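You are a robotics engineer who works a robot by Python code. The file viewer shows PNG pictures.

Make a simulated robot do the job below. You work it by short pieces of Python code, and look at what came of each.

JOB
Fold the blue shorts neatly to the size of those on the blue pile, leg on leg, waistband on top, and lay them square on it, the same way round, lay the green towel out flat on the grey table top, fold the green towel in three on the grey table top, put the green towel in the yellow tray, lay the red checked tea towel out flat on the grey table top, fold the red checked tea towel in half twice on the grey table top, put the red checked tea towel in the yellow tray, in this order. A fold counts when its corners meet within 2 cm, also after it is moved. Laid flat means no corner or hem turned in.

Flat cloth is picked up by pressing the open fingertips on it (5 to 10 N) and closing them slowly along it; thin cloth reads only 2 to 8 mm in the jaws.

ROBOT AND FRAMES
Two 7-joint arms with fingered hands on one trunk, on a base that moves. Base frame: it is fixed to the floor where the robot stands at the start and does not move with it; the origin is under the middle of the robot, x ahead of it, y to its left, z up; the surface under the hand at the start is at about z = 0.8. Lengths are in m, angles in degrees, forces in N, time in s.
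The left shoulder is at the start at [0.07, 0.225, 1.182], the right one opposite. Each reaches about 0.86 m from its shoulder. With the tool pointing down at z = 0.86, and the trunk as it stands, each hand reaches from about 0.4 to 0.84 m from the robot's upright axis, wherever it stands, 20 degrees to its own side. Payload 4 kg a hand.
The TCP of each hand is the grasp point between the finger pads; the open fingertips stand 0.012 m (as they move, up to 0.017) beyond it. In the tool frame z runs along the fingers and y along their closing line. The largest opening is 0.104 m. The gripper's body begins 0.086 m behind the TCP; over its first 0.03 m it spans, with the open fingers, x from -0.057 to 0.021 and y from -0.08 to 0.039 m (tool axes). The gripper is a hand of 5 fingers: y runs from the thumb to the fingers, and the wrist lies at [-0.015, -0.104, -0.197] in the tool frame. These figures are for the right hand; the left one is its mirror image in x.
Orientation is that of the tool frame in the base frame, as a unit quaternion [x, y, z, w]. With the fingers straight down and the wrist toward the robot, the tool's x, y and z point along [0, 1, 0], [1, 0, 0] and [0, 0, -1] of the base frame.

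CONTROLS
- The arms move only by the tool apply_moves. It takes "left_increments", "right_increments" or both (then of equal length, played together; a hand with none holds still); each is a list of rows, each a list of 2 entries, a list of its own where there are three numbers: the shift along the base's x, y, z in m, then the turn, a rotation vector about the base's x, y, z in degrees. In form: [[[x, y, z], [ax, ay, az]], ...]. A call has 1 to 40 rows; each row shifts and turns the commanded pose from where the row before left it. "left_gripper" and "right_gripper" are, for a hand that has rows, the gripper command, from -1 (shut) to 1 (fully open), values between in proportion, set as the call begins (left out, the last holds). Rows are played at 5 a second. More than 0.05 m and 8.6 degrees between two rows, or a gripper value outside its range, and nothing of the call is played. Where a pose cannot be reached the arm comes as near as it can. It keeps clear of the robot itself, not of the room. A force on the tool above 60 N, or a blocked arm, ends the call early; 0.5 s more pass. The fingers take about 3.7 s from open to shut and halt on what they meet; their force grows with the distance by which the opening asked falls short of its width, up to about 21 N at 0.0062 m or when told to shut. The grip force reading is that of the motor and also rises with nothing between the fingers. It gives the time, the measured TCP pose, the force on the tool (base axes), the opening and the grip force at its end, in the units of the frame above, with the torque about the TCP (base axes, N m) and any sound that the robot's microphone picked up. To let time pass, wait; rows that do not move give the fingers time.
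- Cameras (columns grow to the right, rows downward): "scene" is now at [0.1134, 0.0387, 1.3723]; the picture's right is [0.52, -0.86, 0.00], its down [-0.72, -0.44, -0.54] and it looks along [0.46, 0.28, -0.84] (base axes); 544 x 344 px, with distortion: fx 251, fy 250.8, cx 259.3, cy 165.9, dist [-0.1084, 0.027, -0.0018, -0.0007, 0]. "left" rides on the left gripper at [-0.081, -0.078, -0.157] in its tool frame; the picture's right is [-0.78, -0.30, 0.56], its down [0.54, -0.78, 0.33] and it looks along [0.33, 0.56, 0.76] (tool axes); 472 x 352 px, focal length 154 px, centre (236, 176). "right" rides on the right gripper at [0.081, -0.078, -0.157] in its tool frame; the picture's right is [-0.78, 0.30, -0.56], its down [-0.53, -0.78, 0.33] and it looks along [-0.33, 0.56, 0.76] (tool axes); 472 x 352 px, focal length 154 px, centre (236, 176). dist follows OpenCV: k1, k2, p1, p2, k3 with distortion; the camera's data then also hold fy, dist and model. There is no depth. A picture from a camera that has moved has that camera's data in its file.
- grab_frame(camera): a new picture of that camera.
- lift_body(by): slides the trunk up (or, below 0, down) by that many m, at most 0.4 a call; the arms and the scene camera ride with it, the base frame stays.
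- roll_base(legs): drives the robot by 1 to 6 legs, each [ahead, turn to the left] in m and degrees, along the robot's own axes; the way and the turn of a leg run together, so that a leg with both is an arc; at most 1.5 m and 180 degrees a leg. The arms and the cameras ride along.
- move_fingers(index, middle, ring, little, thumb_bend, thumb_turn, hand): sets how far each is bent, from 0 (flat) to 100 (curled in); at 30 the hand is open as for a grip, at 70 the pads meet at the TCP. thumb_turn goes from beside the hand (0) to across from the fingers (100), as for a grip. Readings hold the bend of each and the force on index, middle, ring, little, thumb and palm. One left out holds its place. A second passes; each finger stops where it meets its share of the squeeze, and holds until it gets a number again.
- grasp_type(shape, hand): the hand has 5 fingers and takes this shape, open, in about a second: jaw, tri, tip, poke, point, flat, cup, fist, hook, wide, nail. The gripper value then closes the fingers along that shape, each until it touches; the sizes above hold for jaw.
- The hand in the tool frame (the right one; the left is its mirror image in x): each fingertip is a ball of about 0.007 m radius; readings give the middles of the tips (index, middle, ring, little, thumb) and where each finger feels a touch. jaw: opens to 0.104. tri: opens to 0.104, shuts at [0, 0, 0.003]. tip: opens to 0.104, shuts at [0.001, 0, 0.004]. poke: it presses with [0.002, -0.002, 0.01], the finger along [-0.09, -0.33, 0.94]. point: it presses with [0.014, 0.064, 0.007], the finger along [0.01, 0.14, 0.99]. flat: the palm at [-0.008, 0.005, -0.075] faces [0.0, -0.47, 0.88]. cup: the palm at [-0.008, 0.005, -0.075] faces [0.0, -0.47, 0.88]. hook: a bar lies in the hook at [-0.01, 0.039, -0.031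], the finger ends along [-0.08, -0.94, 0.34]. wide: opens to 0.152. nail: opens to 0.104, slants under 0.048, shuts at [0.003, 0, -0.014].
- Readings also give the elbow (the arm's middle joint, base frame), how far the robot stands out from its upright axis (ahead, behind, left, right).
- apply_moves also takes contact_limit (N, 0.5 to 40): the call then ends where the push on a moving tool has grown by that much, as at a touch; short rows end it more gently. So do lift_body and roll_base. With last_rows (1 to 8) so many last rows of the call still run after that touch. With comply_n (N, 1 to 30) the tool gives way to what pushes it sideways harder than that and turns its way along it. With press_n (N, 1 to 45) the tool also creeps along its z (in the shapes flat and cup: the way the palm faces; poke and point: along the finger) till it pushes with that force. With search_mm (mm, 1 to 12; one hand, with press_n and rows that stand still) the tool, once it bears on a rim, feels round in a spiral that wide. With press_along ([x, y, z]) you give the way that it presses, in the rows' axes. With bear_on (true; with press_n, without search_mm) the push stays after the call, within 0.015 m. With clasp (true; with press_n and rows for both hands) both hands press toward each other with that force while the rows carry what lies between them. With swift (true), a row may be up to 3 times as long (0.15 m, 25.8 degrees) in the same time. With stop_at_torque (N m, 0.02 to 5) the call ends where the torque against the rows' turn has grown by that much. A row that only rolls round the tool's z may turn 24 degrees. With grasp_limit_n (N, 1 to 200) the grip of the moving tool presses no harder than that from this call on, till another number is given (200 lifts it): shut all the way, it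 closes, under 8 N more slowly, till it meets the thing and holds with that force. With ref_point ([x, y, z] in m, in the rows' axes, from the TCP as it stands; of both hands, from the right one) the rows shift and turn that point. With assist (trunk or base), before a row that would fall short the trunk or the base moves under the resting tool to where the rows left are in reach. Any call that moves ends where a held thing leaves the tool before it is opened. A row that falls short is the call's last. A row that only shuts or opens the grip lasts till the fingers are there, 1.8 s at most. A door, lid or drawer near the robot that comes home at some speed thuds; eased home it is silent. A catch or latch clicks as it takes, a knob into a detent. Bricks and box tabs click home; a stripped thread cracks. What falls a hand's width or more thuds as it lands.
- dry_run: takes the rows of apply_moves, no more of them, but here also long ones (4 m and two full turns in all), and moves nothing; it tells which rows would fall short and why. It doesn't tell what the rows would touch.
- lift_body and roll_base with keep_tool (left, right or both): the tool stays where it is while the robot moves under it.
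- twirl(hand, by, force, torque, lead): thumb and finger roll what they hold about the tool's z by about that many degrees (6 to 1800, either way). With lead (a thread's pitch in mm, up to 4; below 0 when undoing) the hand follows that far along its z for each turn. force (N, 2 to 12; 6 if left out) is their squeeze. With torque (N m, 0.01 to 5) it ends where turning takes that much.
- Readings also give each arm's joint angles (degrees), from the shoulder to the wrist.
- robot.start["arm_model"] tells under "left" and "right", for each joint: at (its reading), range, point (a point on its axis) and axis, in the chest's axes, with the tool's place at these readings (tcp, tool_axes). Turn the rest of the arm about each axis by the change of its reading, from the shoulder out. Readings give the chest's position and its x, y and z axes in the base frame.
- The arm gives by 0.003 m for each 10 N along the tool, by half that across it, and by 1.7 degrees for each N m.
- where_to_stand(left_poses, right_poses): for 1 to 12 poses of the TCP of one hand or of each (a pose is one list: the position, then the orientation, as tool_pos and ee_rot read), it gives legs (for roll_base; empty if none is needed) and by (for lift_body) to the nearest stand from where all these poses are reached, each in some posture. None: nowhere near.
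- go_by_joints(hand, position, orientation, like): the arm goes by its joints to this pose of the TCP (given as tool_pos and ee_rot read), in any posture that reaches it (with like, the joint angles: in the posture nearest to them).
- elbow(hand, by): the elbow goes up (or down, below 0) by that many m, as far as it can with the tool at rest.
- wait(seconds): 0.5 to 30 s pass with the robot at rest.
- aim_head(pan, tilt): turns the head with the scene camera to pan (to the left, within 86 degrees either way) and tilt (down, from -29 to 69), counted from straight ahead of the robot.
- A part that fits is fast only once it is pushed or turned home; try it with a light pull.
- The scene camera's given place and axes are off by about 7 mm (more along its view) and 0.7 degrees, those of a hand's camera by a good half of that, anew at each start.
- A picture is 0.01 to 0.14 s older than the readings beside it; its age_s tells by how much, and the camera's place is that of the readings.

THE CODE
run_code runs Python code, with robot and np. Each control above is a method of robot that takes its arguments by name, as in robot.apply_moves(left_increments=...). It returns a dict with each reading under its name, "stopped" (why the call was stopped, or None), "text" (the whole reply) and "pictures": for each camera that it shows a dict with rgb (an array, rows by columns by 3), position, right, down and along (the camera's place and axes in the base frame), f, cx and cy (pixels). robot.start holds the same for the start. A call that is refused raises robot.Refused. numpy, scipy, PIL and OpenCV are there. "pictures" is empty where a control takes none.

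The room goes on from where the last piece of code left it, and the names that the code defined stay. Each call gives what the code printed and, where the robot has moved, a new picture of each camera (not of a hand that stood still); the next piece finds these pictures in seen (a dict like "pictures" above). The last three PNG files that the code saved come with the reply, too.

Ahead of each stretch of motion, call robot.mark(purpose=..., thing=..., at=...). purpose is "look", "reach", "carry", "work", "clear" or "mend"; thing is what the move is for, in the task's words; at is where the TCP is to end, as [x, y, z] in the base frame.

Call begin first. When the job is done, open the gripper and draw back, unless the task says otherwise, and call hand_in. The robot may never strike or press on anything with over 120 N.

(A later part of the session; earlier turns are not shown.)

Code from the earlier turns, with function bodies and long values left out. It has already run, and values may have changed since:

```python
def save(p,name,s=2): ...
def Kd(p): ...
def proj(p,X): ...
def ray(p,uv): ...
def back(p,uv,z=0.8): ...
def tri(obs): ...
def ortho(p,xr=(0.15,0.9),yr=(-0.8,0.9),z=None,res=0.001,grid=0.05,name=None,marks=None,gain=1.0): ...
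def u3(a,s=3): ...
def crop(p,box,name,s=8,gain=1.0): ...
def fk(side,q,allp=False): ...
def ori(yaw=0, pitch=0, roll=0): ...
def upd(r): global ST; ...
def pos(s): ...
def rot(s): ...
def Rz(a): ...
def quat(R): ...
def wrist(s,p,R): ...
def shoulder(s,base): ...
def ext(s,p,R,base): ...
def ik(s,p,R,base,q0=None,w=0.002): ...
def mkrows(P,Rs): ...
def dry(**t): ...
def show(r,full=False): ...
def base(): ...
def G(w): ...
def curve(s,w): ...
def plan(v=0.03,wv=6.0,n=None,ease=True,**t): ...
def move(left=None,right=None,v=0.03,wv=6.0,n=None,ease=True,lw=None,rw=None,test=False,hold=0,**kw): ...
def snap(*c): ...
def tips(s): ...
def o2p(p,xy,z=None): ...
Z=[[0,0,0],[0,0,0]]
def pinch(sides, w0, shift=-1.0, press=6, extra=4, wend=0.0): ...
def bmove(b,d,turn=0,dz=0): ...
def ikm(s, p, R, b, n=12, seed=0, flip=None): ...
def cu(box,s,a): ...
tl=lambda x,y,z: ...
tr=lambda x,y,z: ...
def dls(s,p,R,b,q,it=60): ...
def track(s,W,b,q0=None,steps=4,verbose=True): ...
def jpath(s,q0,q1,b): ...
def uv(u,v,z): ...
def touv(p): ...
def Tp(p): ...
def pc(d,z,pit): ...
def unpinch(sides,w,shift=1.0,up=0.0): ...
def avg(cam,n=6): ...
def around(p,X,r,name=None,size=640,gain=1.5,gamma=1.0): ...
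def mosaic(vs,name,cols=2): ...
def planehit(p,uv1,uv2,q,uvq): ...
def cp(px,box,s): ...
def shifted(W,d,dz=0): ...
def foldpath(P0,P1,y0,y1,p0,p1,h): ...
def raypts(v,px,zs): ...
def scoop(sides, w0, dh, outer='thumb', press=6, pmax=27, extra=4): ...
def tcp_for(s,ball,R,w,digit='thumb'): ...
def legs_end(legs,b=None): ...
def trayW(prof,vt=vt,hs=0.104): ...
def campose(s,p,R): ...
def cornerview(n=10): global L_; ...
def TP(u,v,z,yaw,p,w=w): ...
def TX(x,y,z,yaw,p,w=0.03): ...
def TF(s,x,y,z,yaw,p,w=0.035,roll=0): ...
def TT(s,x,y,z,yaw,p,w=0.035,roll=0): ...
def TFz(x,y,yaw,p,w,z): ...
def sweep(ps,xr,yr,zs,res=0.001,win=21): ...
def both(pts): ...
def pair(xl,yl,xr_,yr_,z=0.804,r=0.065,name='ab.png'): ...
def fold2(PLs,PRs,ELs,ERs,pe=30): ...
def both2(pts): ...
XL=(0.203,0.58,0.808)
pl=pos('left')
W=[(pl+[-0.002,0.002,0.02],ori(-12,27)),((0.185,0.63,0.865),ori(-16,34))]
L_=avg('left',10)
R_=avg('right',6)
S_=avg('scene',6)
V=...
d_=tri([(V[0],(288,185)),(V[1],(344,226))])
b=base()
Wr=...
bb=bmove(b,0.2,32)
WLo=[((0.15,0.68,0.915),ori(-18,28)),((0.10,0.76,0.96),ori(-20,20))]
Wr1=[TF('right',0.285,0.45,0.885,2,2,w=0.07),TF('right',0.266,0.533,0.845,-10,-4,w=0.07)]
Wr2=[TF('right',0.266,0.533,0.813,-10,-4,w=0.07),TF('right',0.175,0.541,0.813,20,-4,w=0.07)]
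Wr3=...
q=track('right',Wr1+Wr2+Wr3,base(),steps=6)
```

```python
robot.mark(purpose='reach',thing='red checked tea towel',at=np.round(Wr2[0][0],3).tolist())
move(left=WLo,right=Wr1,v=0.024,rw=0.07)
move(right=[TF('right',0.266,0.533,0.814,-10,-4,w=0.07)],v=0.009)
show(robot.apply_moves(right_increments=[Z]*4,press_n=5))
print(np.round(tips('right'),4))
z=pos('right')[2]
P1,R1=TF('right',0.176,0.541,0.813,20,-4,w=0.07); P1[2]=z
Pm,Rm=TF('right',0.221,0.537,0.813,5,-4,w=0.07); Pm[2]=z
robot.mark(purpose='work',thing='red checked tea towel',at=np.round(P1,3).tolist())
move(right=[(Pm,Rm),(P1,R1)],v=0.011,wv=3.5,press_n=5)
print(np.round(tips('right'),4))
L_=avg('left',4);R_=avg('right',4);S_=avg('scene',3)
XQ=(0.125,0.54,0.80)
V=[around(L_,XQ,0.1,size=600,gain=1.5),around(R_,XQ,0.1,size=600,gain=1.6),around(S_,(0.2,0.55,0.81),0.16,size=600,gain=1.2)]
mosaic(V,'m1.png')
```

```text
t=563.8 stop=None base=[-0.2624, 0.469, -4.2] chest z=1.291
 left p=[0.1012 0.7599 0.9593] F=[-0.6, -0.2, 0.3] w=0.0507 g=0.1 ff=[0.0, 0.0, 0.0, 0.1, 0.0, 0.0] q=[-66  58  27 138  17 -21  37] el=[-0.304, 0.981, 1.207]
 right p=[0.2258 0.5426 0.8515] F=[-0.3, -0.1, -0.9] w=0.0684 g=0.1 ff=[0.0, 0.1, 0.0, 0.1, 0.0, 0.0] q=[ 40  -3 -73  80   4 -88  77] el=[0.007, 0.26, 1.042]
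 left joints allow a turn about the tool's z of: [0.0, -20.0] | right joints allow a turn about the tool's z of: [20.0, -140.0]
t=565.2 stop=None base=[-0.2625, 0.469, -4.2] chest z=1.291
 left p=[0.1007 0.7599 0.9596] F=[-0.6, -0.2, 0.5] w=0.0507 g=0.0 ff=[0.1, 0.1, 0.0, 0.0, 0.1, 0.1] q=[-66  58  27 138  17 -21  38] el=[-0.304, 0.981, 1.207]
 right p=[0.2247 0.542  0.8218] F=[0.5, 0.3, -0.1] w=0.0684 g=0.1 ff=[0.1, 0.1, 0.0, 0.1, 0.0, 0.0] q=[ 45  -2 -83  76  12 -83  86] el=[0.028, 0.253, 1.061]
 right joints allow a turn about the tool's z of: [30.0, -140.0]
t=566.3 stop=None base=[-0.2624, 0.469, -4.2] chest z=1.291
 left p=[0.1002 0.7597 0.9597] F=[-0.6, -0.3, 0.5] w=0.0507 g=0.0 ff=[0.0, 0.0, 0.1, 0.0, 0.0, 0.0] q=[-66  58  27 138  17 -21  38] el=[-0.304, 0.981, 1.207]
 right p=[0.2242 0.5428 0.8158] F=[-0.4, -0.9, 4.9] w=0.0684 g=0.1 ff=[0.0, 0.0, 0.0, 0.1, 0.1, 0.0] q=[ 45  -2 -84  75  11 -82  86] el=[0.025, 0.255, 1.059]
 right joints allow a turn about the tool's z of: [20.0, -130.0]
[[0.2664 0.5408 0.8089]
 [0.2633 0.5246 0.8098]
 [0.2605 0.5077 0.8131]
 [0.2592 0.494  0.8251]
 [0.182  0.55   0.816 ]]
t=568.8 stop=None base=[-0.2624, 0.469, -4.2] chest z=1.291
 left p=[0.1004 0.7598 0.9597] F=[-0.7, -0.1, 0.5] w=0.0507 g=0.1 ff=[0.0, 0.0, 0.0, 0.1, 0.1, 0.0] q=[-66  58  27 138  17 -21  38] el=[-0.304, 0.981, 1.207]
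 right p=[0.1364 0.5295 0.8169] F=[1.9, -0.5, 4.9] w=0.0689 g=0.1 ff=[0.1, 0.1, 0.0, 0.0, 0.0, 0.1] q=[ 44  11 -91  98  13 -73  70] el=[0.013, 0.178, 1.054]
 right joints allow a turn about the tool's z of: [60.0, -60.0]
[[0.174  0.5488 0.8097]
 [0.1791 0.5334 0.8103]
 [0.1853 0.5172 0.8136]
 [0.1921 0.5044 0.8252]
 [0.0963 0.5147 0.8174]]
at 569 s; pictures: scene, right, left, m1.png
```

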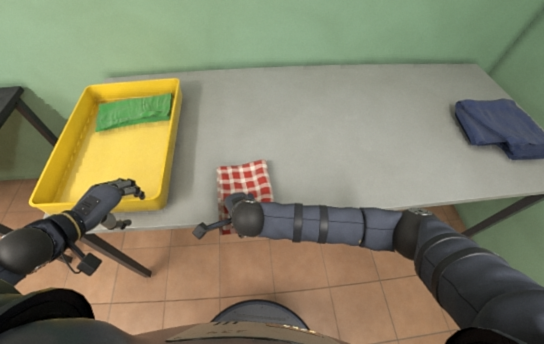

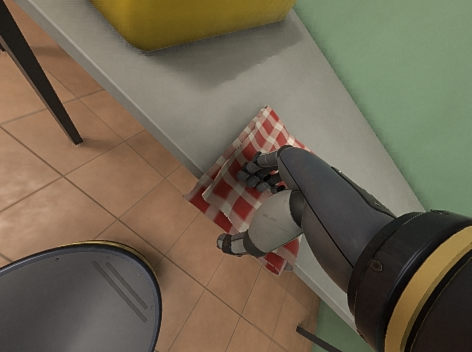

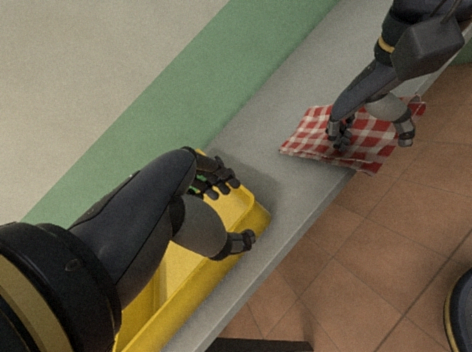

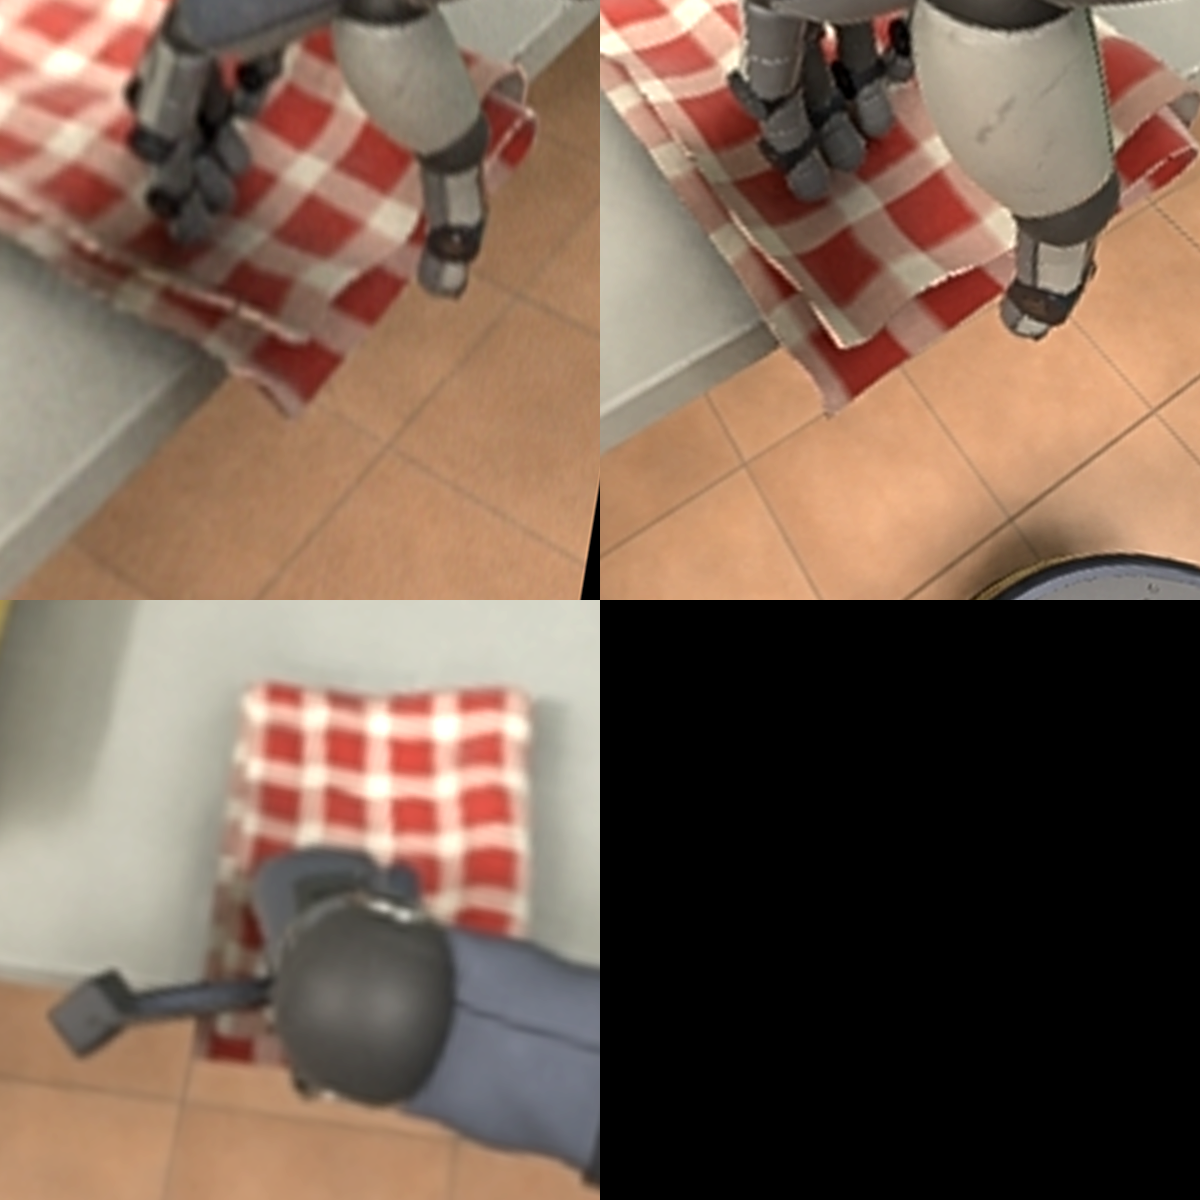

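```python
pr=pos('right')
W=[(pr+[0,0,0.03],ori(20,-2)),((0.075,0.515,0.875),ori(20,33)),((0.048,0.51,0.84),ori(18,58)),((0.06,0.515,0.812),ori(18,70))]
robot.mark(purpose='reach',thing='red checked tea towel',at=[0.128,0.535,0.808])
t=move(right=W,test=True)
if 'every row' in t:
    move(right=W,v=0.022,wv=6.5,rw=0.06)
    print(np.round(tips('right'),4))
    L_=avg('left',4);R_=avg('right',6);S_=avg('scene',3)
    V=[around(L_,XQ,0.1,size=600,gain=1.5),around(R_,XQ,0.09,size=600,gain=1.5)]
    mosaic(V,'m1.png')
    ortho(S_,name='o2.png',xr=(0.02,0.37),yr=(0.38,0.68),z=0.81,res=0.0004,grid=0.02,marks=tips('right'))
```

```text
16 rows: every row is in reach
t=572.5 stop=None base=[-0.2625, 0.469, -4.2] chest z=1.291
 left p=[0.1006 0.7599 0.9595] F=[-0.1, -0.3, 0.0] w=0.0507 g=0.1 ff=[0.0, 0.1, 0.1, 0.0, 0.1, 0.0] q=[-66  58  27 138  17 -21  38] el=[-0.304, 0.981, 1.207]
 right p=[0.0584 0.5148 0.8091] F=[-0.3, 0.8, -0.2] w=0.0593 g=0.0 ff=[0.1, 0.0, 0.1, 0.0, 0.1, 0.1] q=[  19   10 -114   70  -91  -93  126] el=[-0.111, 0.195, 0.978]
 right joints allow a turn about the tool's z of: [60.0, -190.0]
[[0.0728 0.5256 0.8427]
 [0.0764 0.5085 0.8426]
 [0.0797 0.4921 0.8452]
 [0.0741 0.4746 0.8507]
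 [0.0482 0.5117 0.7727]]
at 572 s; pictures: scene, right, m1.png, o2.png
```

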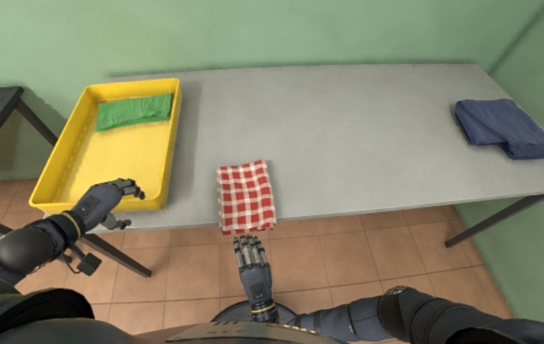

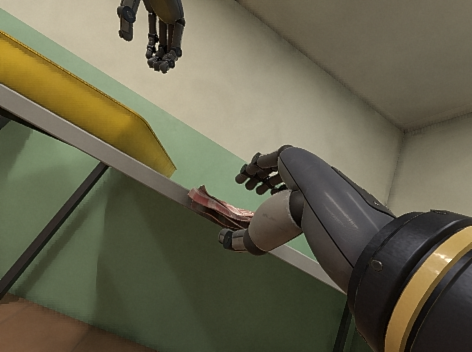

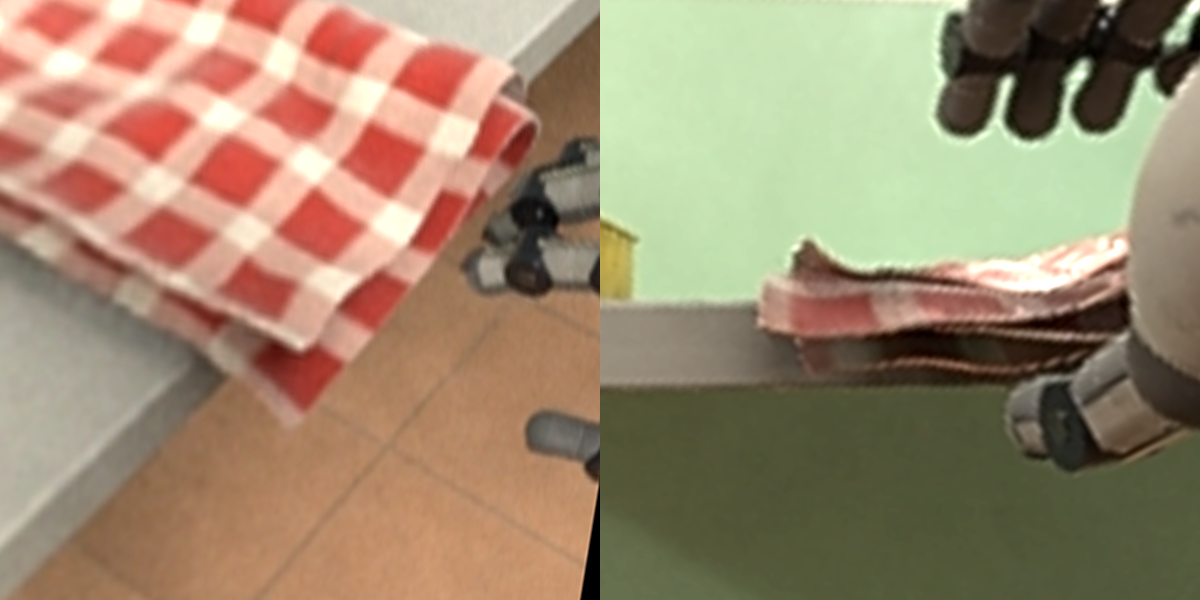

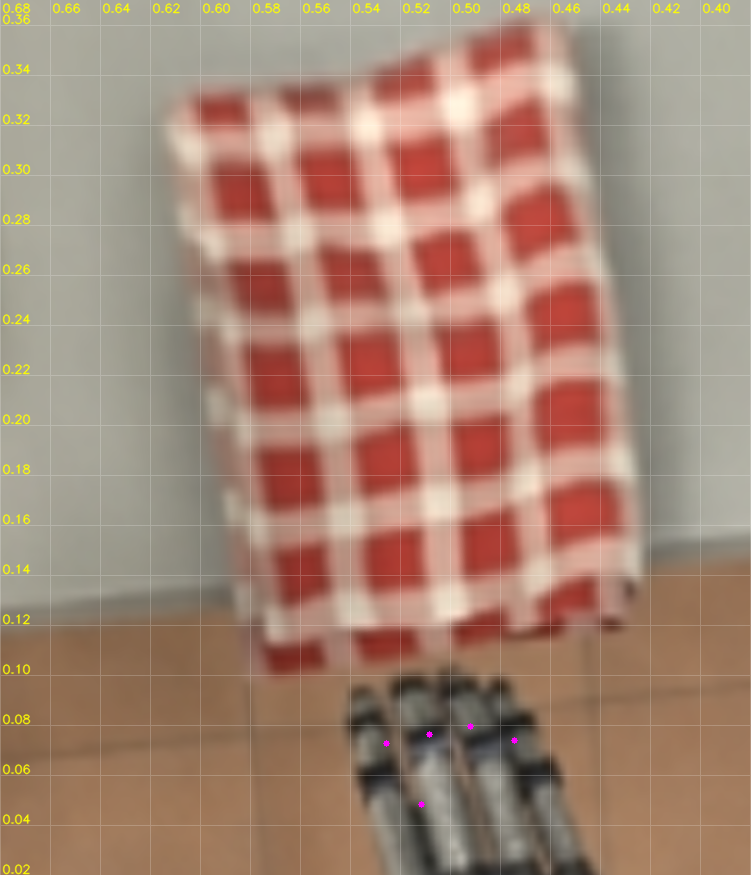

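```python
print('d',tri([(V[0],(305,347)),(V[1],(208,238))]))
print('c',tri([(V[0],(292,428)),(V[1],(158,322))]))
print('edge top L',back(V[0],[(0,515),(190,355),(510,58),(590,-5)],0.801).round(4))
for z in (0.81,): print('d hem',back(V[0],[(345,300),(410,235)],z).round(4))
print('c hem',back(V[0],[(345,362),(410,285)],0.797).round(4))
ortho(L_,name='o.png',xr=(0.05,0.25),yr=(0.42,0.66),z=0.801,res=0.0003,grid=0.01,gain=1.5,marks=tips('right'))
```

```text
d (array([0.1006, 0.5645, 0.8162]), [np.float64(0.0003411428191914437), np.float64(0.0003411428191913328)])
c (array([0.0945, 0.5771, 0.7932]), [np.float64(0.0002647645400152956), np.float64(0.0002647645400153501)])
edge top L [[0.1316 0.659  0.801 ]
 [0.1341 0.5818 0.801 ]
 [0.1508 0.3827 0.801 ]
 [0.1518 0.3208 0.801 ]]
d hem [[0.1079 0.537  0.81  ]
 [0.1111 0.4996 0.81  ]]
c hem [[0.0977 0.5482 0.797 ]
 [0.1035 0.5076 0.797 ]]
at 572 s; pictures: o.png
```

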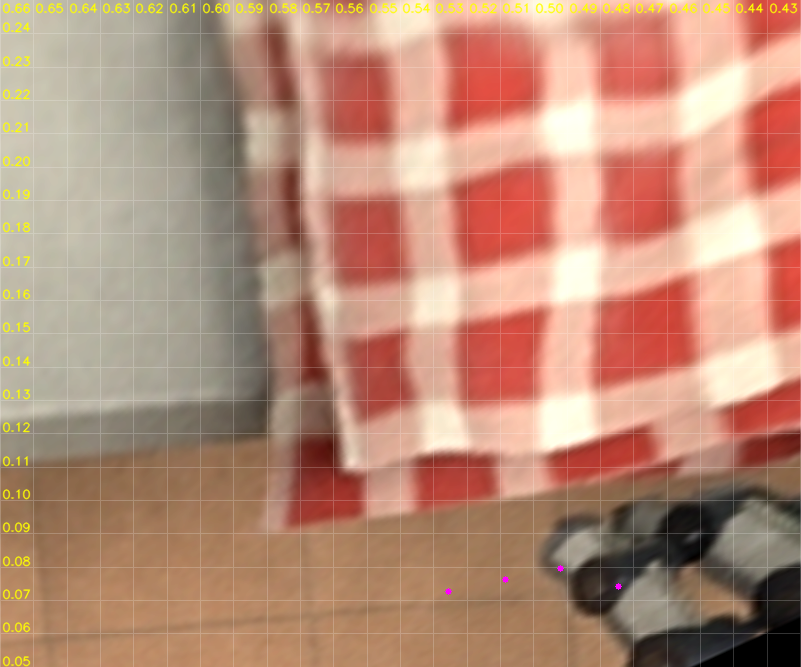

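```python
W=[((0.09,0.525,0.804),ori(15,70)),((0.123,0.533,0.803),ori(13,70))]
robot.mark(purpose='reach',thing='red checked tea towel',at=[0.123,0.533,0.807])
t=move(right=W,test=True)
if 'every row' in t:
    move(right=W,v=0.012,wv=3)
    R_=avg('right',3); V0=around(R_,XQ,0.07,size=600,gain=1.5)
    L_=avg('left',3); V1=around(L_,XQ,0.08,size=600,gain=1.5)
    mosaic([V0,V1],'m1.png')
    print(np.round(tips('right'),4))
```

```text
5 rows: every row is in reach
t=574.6 stop=None base=[-0.2624, 0.469, -4.2] chest z=1.291
 left p=[0.1006 0.7599 0.9595] F=[-0.3, -0.5, 0.4] w=0.0507 g=0.1 ff=[0.1, 0.0, 0.0, 0.0, 0.0, 0.0] q=[-66  58  27 138  17 -21  38] el=[-0.304, 0.981, 1.207]
 right p=[0.1236 0.5329 0.8036] F=[-0.9, -1.0, 0.2] w=0.0593 g=0.0 ff=[0.1, 0.0, 0.0, 0.0, 0.0, 0.0] q=[  21    2 -108   58  -87  -90  131] el=[-0.098, 0.237, 0.98]
 right joints allow a turn about the tool's z of: [30.0, -170.0]
[[0.1384 0.5421 0.8374]
 [0.1406 0.5249 0.8373]
 [0.1425 0.5082 0.8398]
 [0.1355 0.4912 0.8449]
 [0.1137 0.531  0.7671]]
at 575 s; pictures: scene, right, m1.png
```

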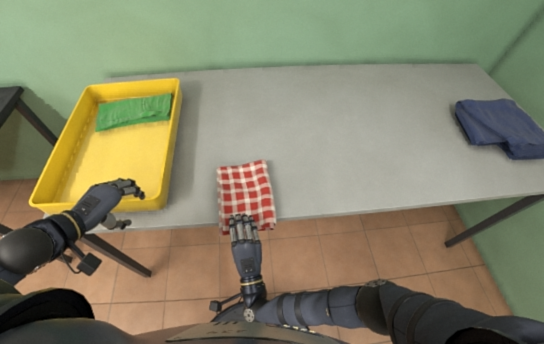

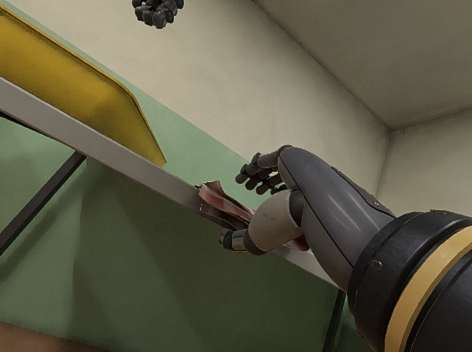

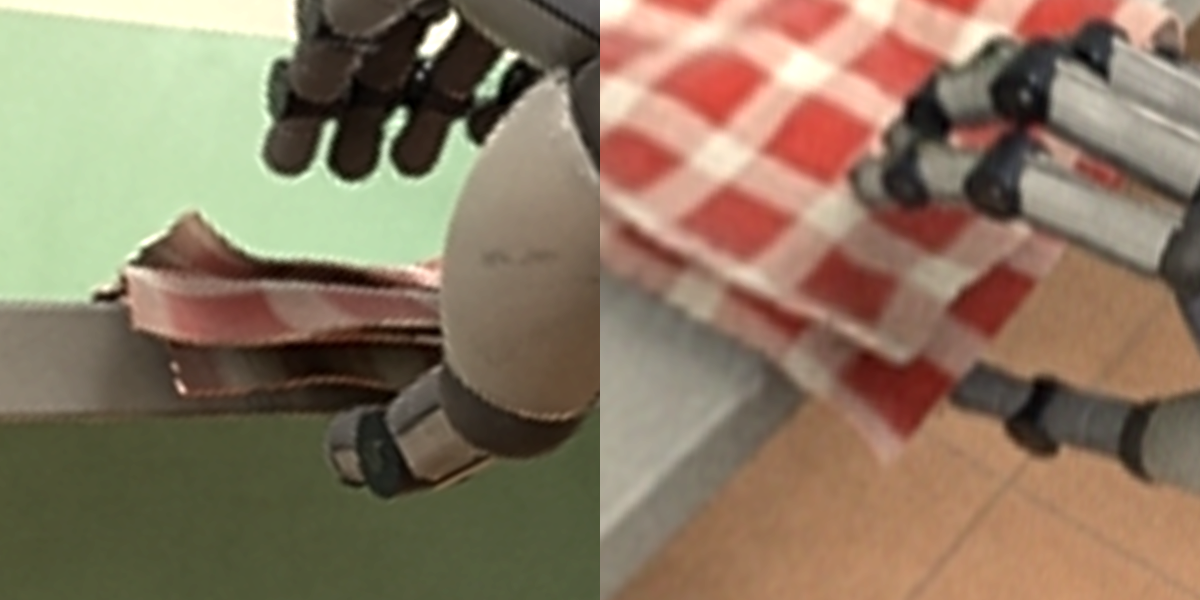

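```python
robot.mark(purpose='work',thing='red checked tea towel',at=[0.125,0.534,0.808])
move(right=[((0.1335,0.535,0.802),None)],v=0.008)
n=10
rows=[[[-0.0085/n,-0.0015/n,0.006/n],[0,0,0]]]*n+[Z]*4
show(robot.apply_moves(right_increments=rows,right_gripper=-1.0))
R_=avg('right',4); V0=around(R_,pos('right'),0.06,size=600,gain=1.7)
L_=avg('left',4); V1=around(L_,XQ,0.08,size=600,gain=1.5)
mosaic([V0,V1],'m1.png')
print(np.round(tips('right'),4))
```

```text
t=575.7 stop=None base=[-0.2624, 0.469, -4.2] chest z=1.291
 left p=[0.1006 0.7599 0.9595] F=[-0.3, -0.5, 0.4] w=0.0507 g=0.1 ff=[0.0, 0.0, 0.1, 0.0, 0.0, 0.0] q=[-66  58  27 138  17 -21  38] el=[-0.304, 0.981, 1.207]
 right p=[0.1337 0.5348 0.8018] F=[-0.9, -0.1, 0.0] w=0.0593 g=0.0 ff=[0.0, 0.0, 0.0, 0.0, 0.1, 0.1] q=[  21    1 -108   56  -87  -90  132] el=[-0.095, 0.242, 0.981]
 right joints allow a turn about the tool's z of: [30.0, -170.0]
t=579.0 stop=None base=[-0.2625, 0.469, -4.2] chest z=1.291
 left p=[0.1005 0.7599 0.9596] F=[-0.3, -0.5, 0.4] w=0.0507 g=0.2 ff=[0.0, 0.1, 0.0, 0.0, 0.0, 0.0] q=[-66  58  27 138  17 -21  38] el=[-0.304, 0.981, 1.207]
 right p=[0.1238 0.5329 0.8077] F=[-1.2, -0.5, 0.2] w=0.0000 g=20.9 ff=[0.1, 0.1, 0.0, 0.0, 0.1, 0.0] q=[  21    3 -108   59  -87  -90  130] el=[-0.097, 0.234, 0.98]
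 right joints allow a turn about the tool's z of: [40.0, -170.0]
[[0.1282 0.5402 0.8094]
 [0.1325 0.5231 0.8113]
 [0.131  0.5061 0.8095]
 [0.1233 0.4892 0.8129]
 [0.1243 0.5328 0.7956]]
at 579 s; pictures: scene, right, m1.png
```

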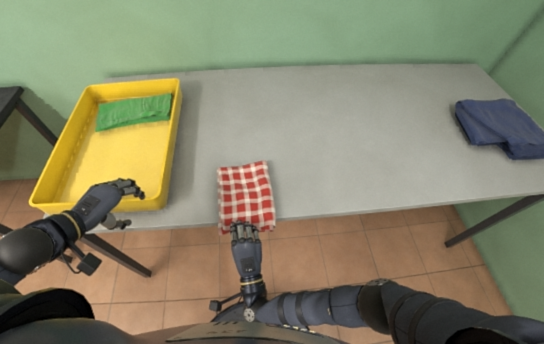

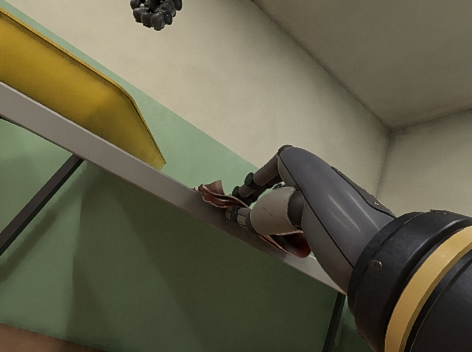

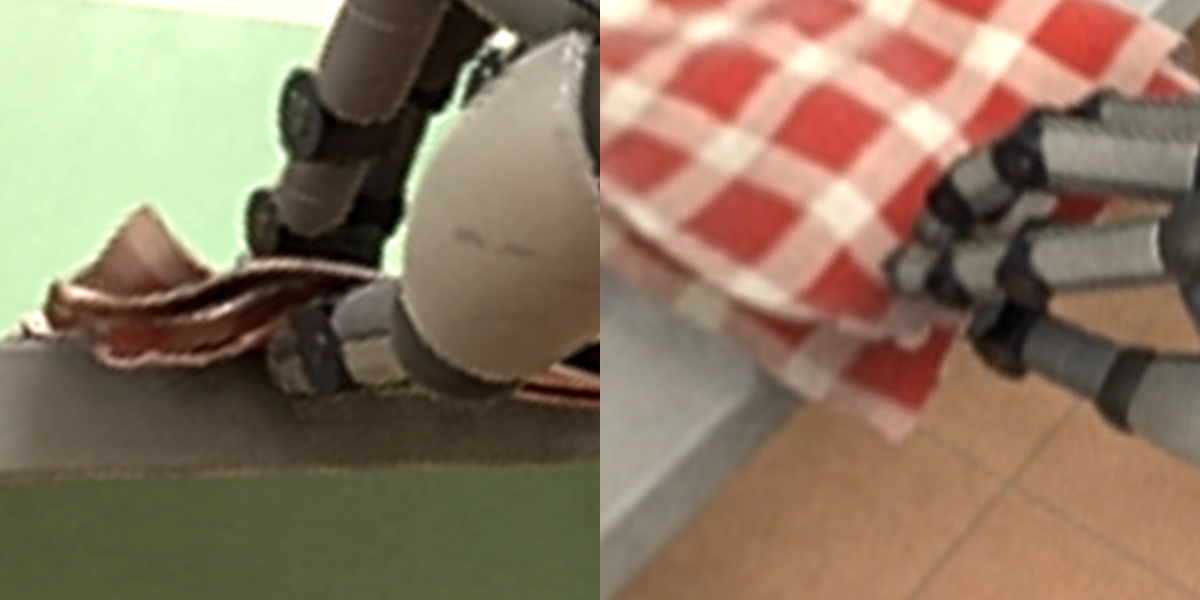

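```python
W=[((0.123,0.533,0.832),ori(13,68)),((0.142,0.534,0.89),ori(13,58)),((0.175,0.534,0.96),ori(15,40)),((0.205,0.53,1.04),ori(24,20)),((0.21,0.52,1.125),ori(38,10))]
robot.mark(purpose='carry',thing='red checked tea towel',at=np.round(uv(0.395,0.88,0.843),3).tolist())
t=move(right=W,test=True)
if 'every row' in t:
    move(right=W,v=0.018,wv=5)
    L_=avg('left',4);R_=avg('right',4);S_=avg('scene',2)
    c=pos('right')+[0,0,-0.09]
    V=[around(L_,c,0.14,size=600,gain=1.5),around(R_,pos('right'),0.09,size=600,gain=1.6),around(S_,c,0.14,size=600,gain=1.2)]
    mosaic(V,'m1.png')
```

```text
15 rows: every row is in reach
t=583.6 stop=None base=[-0.2624, 0.469, -4.2] chest z=1.291
 left p=[0.1007 0.76   0.9595] F=[-0.4, -1.1, -0.3] w=0.0507 g=0.1 ff=[0.1, 0.0, 0.1, 0.1, 0.0, 0.0] q=[-66  58  27 138  17 -21  38] el=[-0.304, 0.981, 1.207]
 right p=[0.2103 0.5203 1.1251] F=[0.5, -0.2, -0.4] w=0.0000 g=20.6 ff=[0.0, 0.0, 0.1, 0.0, 0.1, 0.0] q=[ 66  16 -64 117  42 -84  43] el=[0.083, 0.146, 1.168]
 right joints allow a turn about the tool's z of: [120.0, -210.0]
at 585 s; pictures: scene, right, m1.png
```

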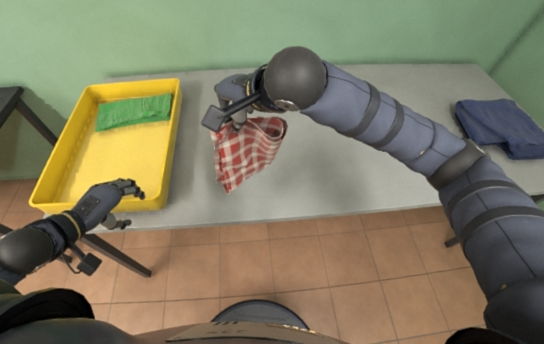

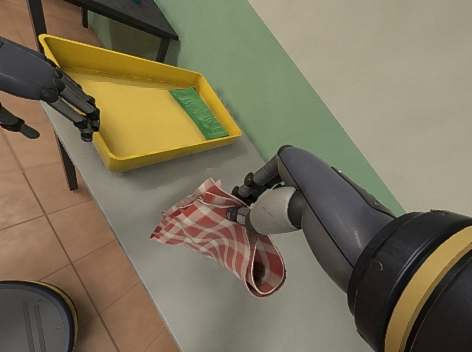

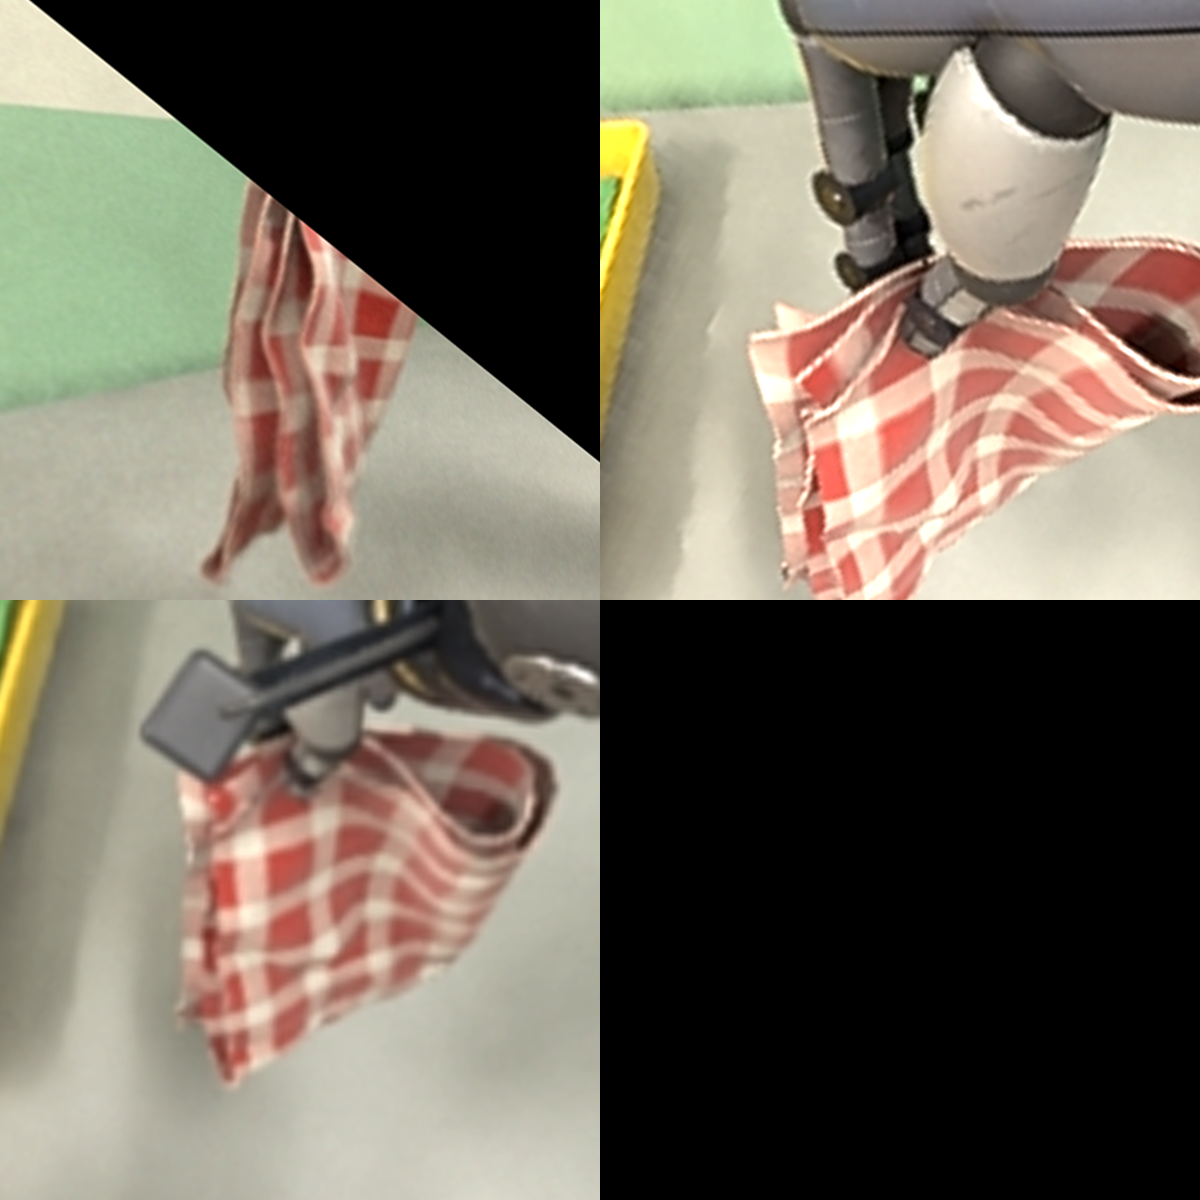

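```python
robot.mark(purpose='carry',thing='red checked tea towel',at=np.round(uv(0.395,0.88,0.843),3).tolist())
show(robot.roll_base(legs=[[0.21,33]]))
L_=avg('left',4);R_=avg('right',4);S_=avg('scene',4)
c=pos('right')+[0,0,-0.09]
V=[around(L_,c,0.16,size=600,gain=1.5),around(R_,pos('right'),0.12,size=600,gain=1.6)]
mosaic(V,'m1.png')
mk=[uv(u,v,0) for u in (0.27,0.395,0.585) for v in (0.75,0.88,1.08)]
ortho(S_,name='o2.png',xr=(0.05,0.8),yr=(0.65,1.3),z=0.807,res=0.0008,grid=0.05,marks=mk)
```

```text
t=587.4 stop=None base=[-0.0651, 0.5113, 28.3] chest z=1.291
 left p=[0.0872 0.9516 0.9593] F=[2.0, 0.3, 1.0] w=0.0507 g=0.1 ff=[0.0, 0.0, 0.0, 0.1, 0.0, 0.1] q=[-66  57  27 139  16 -21  38] el=[-0.374, 0.918, 1.203]
 right p=[0.309  0.8081 1.1249] F=[0.6, -0.4, -1.0] w=0.0000 g=20.8 ff=[0.1, 0.1, 0.0, 0.0, 0.0, 0.1] q=[ 66  16 -64 117  42 -84  43] el=[0.401, 0.423, 1.168]
at 591 s; pictures: scene, right, left, m1.png, o2.png
```

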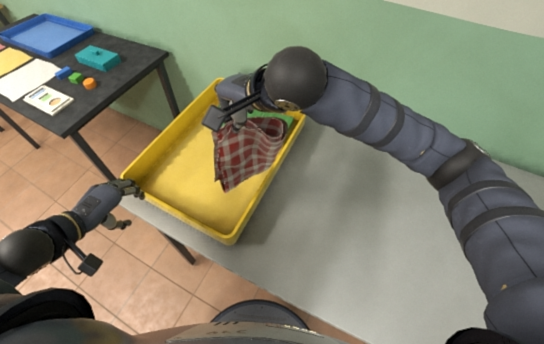

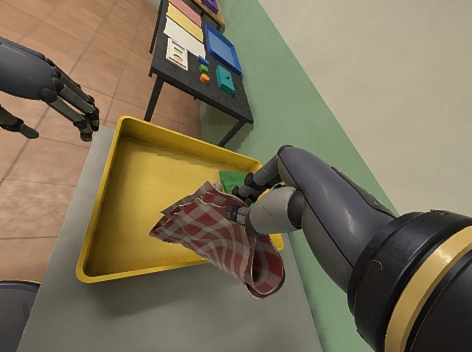

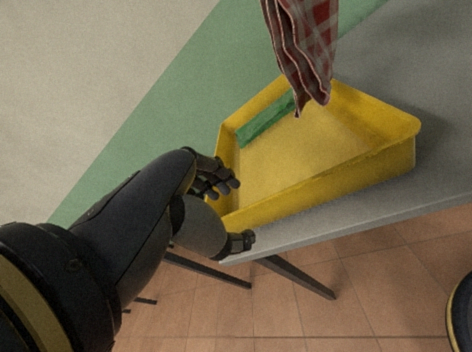

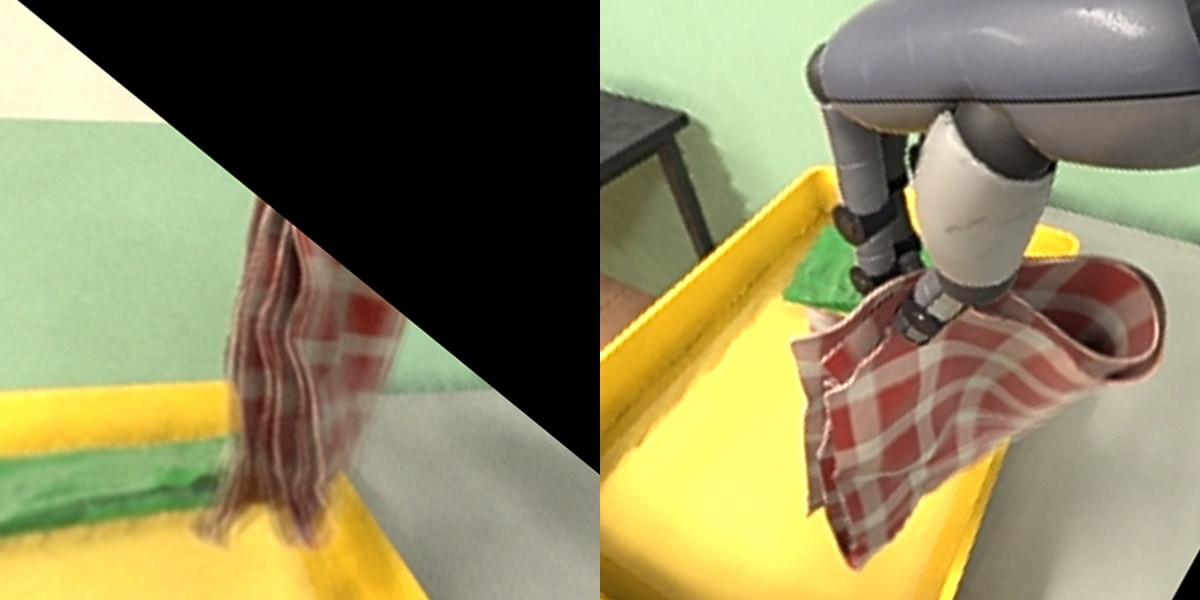

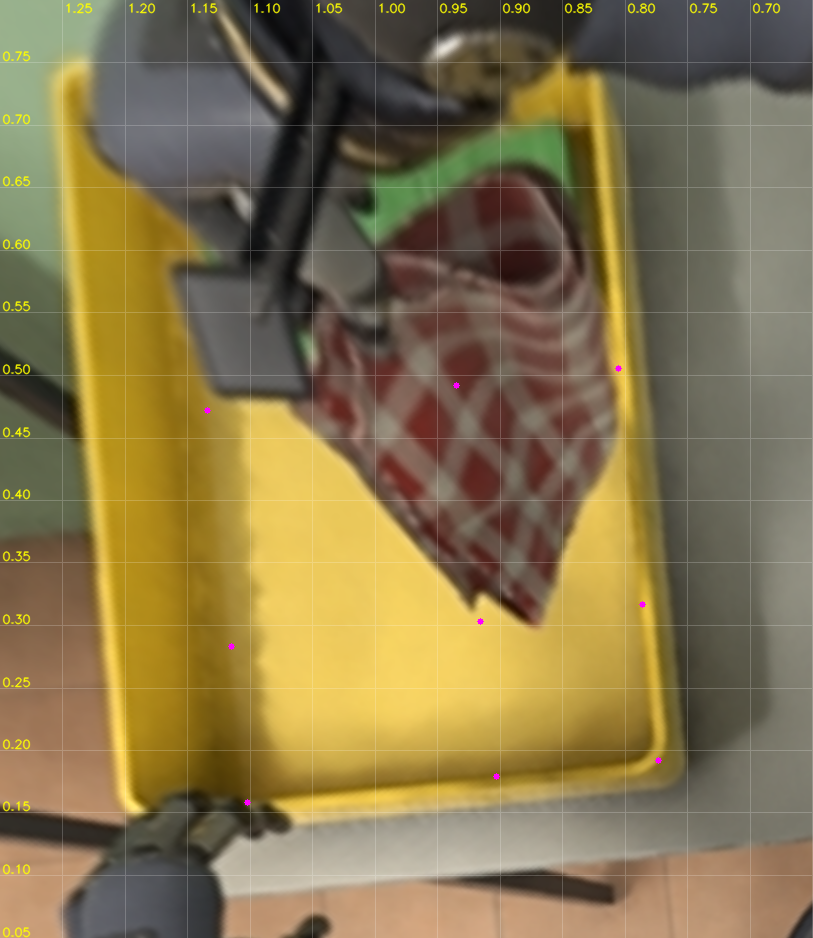

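```python
p=pos('right');R=rot('right')
for nm,a_,b_ in (('flap end',(207,535),(210,515)),('lower end',(312,540),(255,570))):
    X,e=tri([(V[0],a_),(V[1],b_)]); h=np.radians(70.5)
    d=X-p; print(nm,X.round(3),np.round(e,3),'fwd %.3f left %.3f up %.3f'%(d[0]*np.cos(h)+d[1]*np.sin(h),-d[0]*np.sin(h)+d[1]*np.cos(h),d[2]))
Wt=[(uv(0.40,0.93,1.09),ori(88,8)),(uv(0.40,1.035,1.045),ori(100,6)),(uv(0.40,1.025,1.012),ori(100,8)),(uv(0.40,0.97,0.972),ori(100,16)),(uv(0.40,0.915,0.91),ori(100,24)),(uv(0.40,0.885,0.855),ori(100,27))]
move(right=Wt+[(uv(0.40,0.88,0.84),ori(100,27)),(uv(0.40,0.855,0.87),ori(100,22))],test=True)
track('right',Wt,base(),steps=6)
```

```text
flap end [0.267 0.855 0.926] [0.002 0.002] fwd 0.030 left 0.056 up -0.199
lower end [0.255 0.808 0.927] [0.001 0.001] fwd -0.019 left 0.051 up -0.197
22 rows: right hand would fall short: row 10, 11 (row 10: the arm would meet the robot's body; short by 0.025 m and 3.0 degrees; another posture of the arm reaches the last pose; with assist the robot looks for a place from which the rows are in reach)
   right [0.3  0.97 1.09] [ 72  -5 -69  75  55 -62  15] err 0.000/0.000 ext 0.53 elbow [0.36 0.54 1.2 ]
   right [0.29 1.07 1.04] [ 82 -22 -89  18 103 -46 -30] err 0.100/0.100 ext 0.65 elbow [0.3  0.61 1.25]
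   right [0.29 1.06 1.01] [ 78 -22 -90  25 100 -41 -28] err 0.082/0.082 ext 0.64 elbow [0.29 0.61 1.23]
   right [0.3  1.01 0.97] [ 72  -8 -93  56  86 -27 -13] err 0.000/0.000 ext 0.58 elbow [0.34 0.55 1.19]
   right [0.3  0.95 0.91] [ 62   4 -93  67  81 -15 -17] err 0.000/0.000 ext 0.56 elbow [0.36 0.48 1.13]
   right [0.31 0.92 0.86] [ 50   7 -85  65  96 -14 -46] err 0.000/0.000 ext 0.56 elbow [0.34 0.45 1.08]
at 591 s; pictures: scene
```

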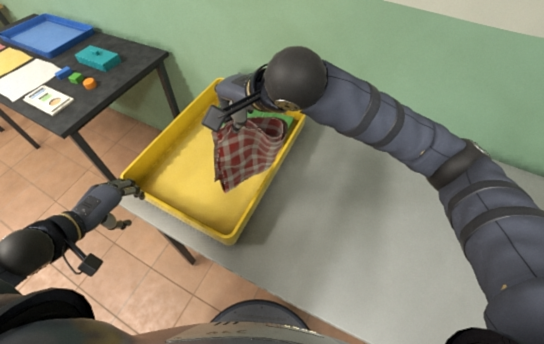

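```python
bb=bmove(base(),0.035,13); print(np.round(bb,3),touv(np.array(bb[:2])))
Wt=[(uv(0.395,0.97,1.085),ori(91,17)),(uv(0.40,1.025,1.03),ori(96,24))]
Wl=[(uv(0.40,1.01,1.0),ori(96,26)),(uv(0.40,0.975,0.98),ori(96,28)),(uv(0.40,0.93,0.945),ori(96,30)),(uv(0.40,0.895,0.90),ori(96,30)),(uv(0.40,0.875,0.852),ori(96,27))]
track('right',Wt+Wl,bb,steps=6)
robot.mark(purpose='carry',thing='red checked tea towel',at=np.round(uv(0.40,0.875,0.85),3).tolist())
show(robot.roll_base(legs=[[0.035,13]]))
t=move(right=Wt+Wl,test=True)
if 'every row' in t:
    move(right=Wt,v=0.018,wv=4,hold=2)
    L_=avg('left',3);R_=avg('right',3);S_=avg('scene',2)
    c=pos('right')+[0,0,-0.12]
    V=[around(L_,c,0.16,size=600,gain=1.5),around(R_,c,0.16,size=600,gain=1.6),around(S_,c,0.2,size=600,gain=1.3)]
    mosaic(V,'m1.png')
```

```text
[-0.036  0.531 41.3    1.291] [0.0179 0.5323]
   right [0.29 1.01 1.08] [ 64  11 -67  94  42 -58  27] err 0.000/0.000 ext 0.47 elbow [0.42 0.57 1.16]
   right [0.29 1.06 1.03] [ 60   6 -70  79  44 -38  16] err 0.000/0.000 ext 0.52 elbow [0.39 0.59 1.13]
   right [0.29 1.05 1.  ] [ 56   9 -70  81  40 -34  16] err 0.000/0.000 ext 0.51 elbow [0.39 0.56 1.11]
   right [0.3  1.01 0.98] [ 50  15 -70  88  35 -31  18] err 0.000/0.000 ext 0.49 elbow [0.4  0.53 1.09]
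   right [0.3  0.97 0.94] [ 43  22 -69  93  31 -26  18] err 0.000/0.000 ext 0.47 elbow [0.4  0.47 1.07]
   right [0.31 0.93 0.9 ] [ 37  26 -69  94  28 -20  17] err 0.000/0.000 ext 0.47 elbow [0.39 0.44 1.05]
   right [0.31 0.91 0.85] [ 35  26 -71  90  28 -17  15] err 0.000/0.000 ext 0.48 elbow [0.39 0.43 1.05]
t=592.7 stop=None base=[-0.0356, 0.5305, 41.9] chest z=1.291
 left p=[0.0093 0.9948 0.9594] F=[0.4, 0.8, 1.7] w=0.0507 g=0.1 ff=[0.0, 0.1, 0.0, 0.0, 0.0, 0.0] q=[-66  57  27 139  16 -21  38] el=[-0.432, 0.855, 1.204]
 right p=[0.2585 0.9061 1.1252] F=[-0.3, 0.9, -0.7] w=0.0000 g=20.4 ff=[0.1, 0.1, 0.0, 0.1, 0.0, 0.1] q=[ 66  16 -64 117  42 -84  43] el=[0.437, 0.553, 1.168]
17 rows: every row is in reach
t=596.4 stop=None base=[-0.0356, 0.5305, 42.0] chest z=1.291
 left p=[0.009  0.9944 0.9597] F=[-0.4, 0.3, 1.9] w=0.0507 g=0.1 ff=[0.0, 0.1, 0.1, 0.1, 0.0, 0.1] q=[-66  57  27 139  16 -21  38] el=[-0.432, 0.855, 1.204]
 right p=[0.2928 1.06   1.0301] F=[0.2, 0.3, -0.2] w=0.0000 g=20.6 ff=[0.1, 0.0, 0.0, 0.1, 0.0, 0.0] q=[ 59   6 -67  79  43 -40  14] el=[0.391, 0.586, 1.126]
 right joints allow a turn about the tool's z of: [60.0, -80.0]
at 597 s; pictures: scene, right, left, m1.png
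```

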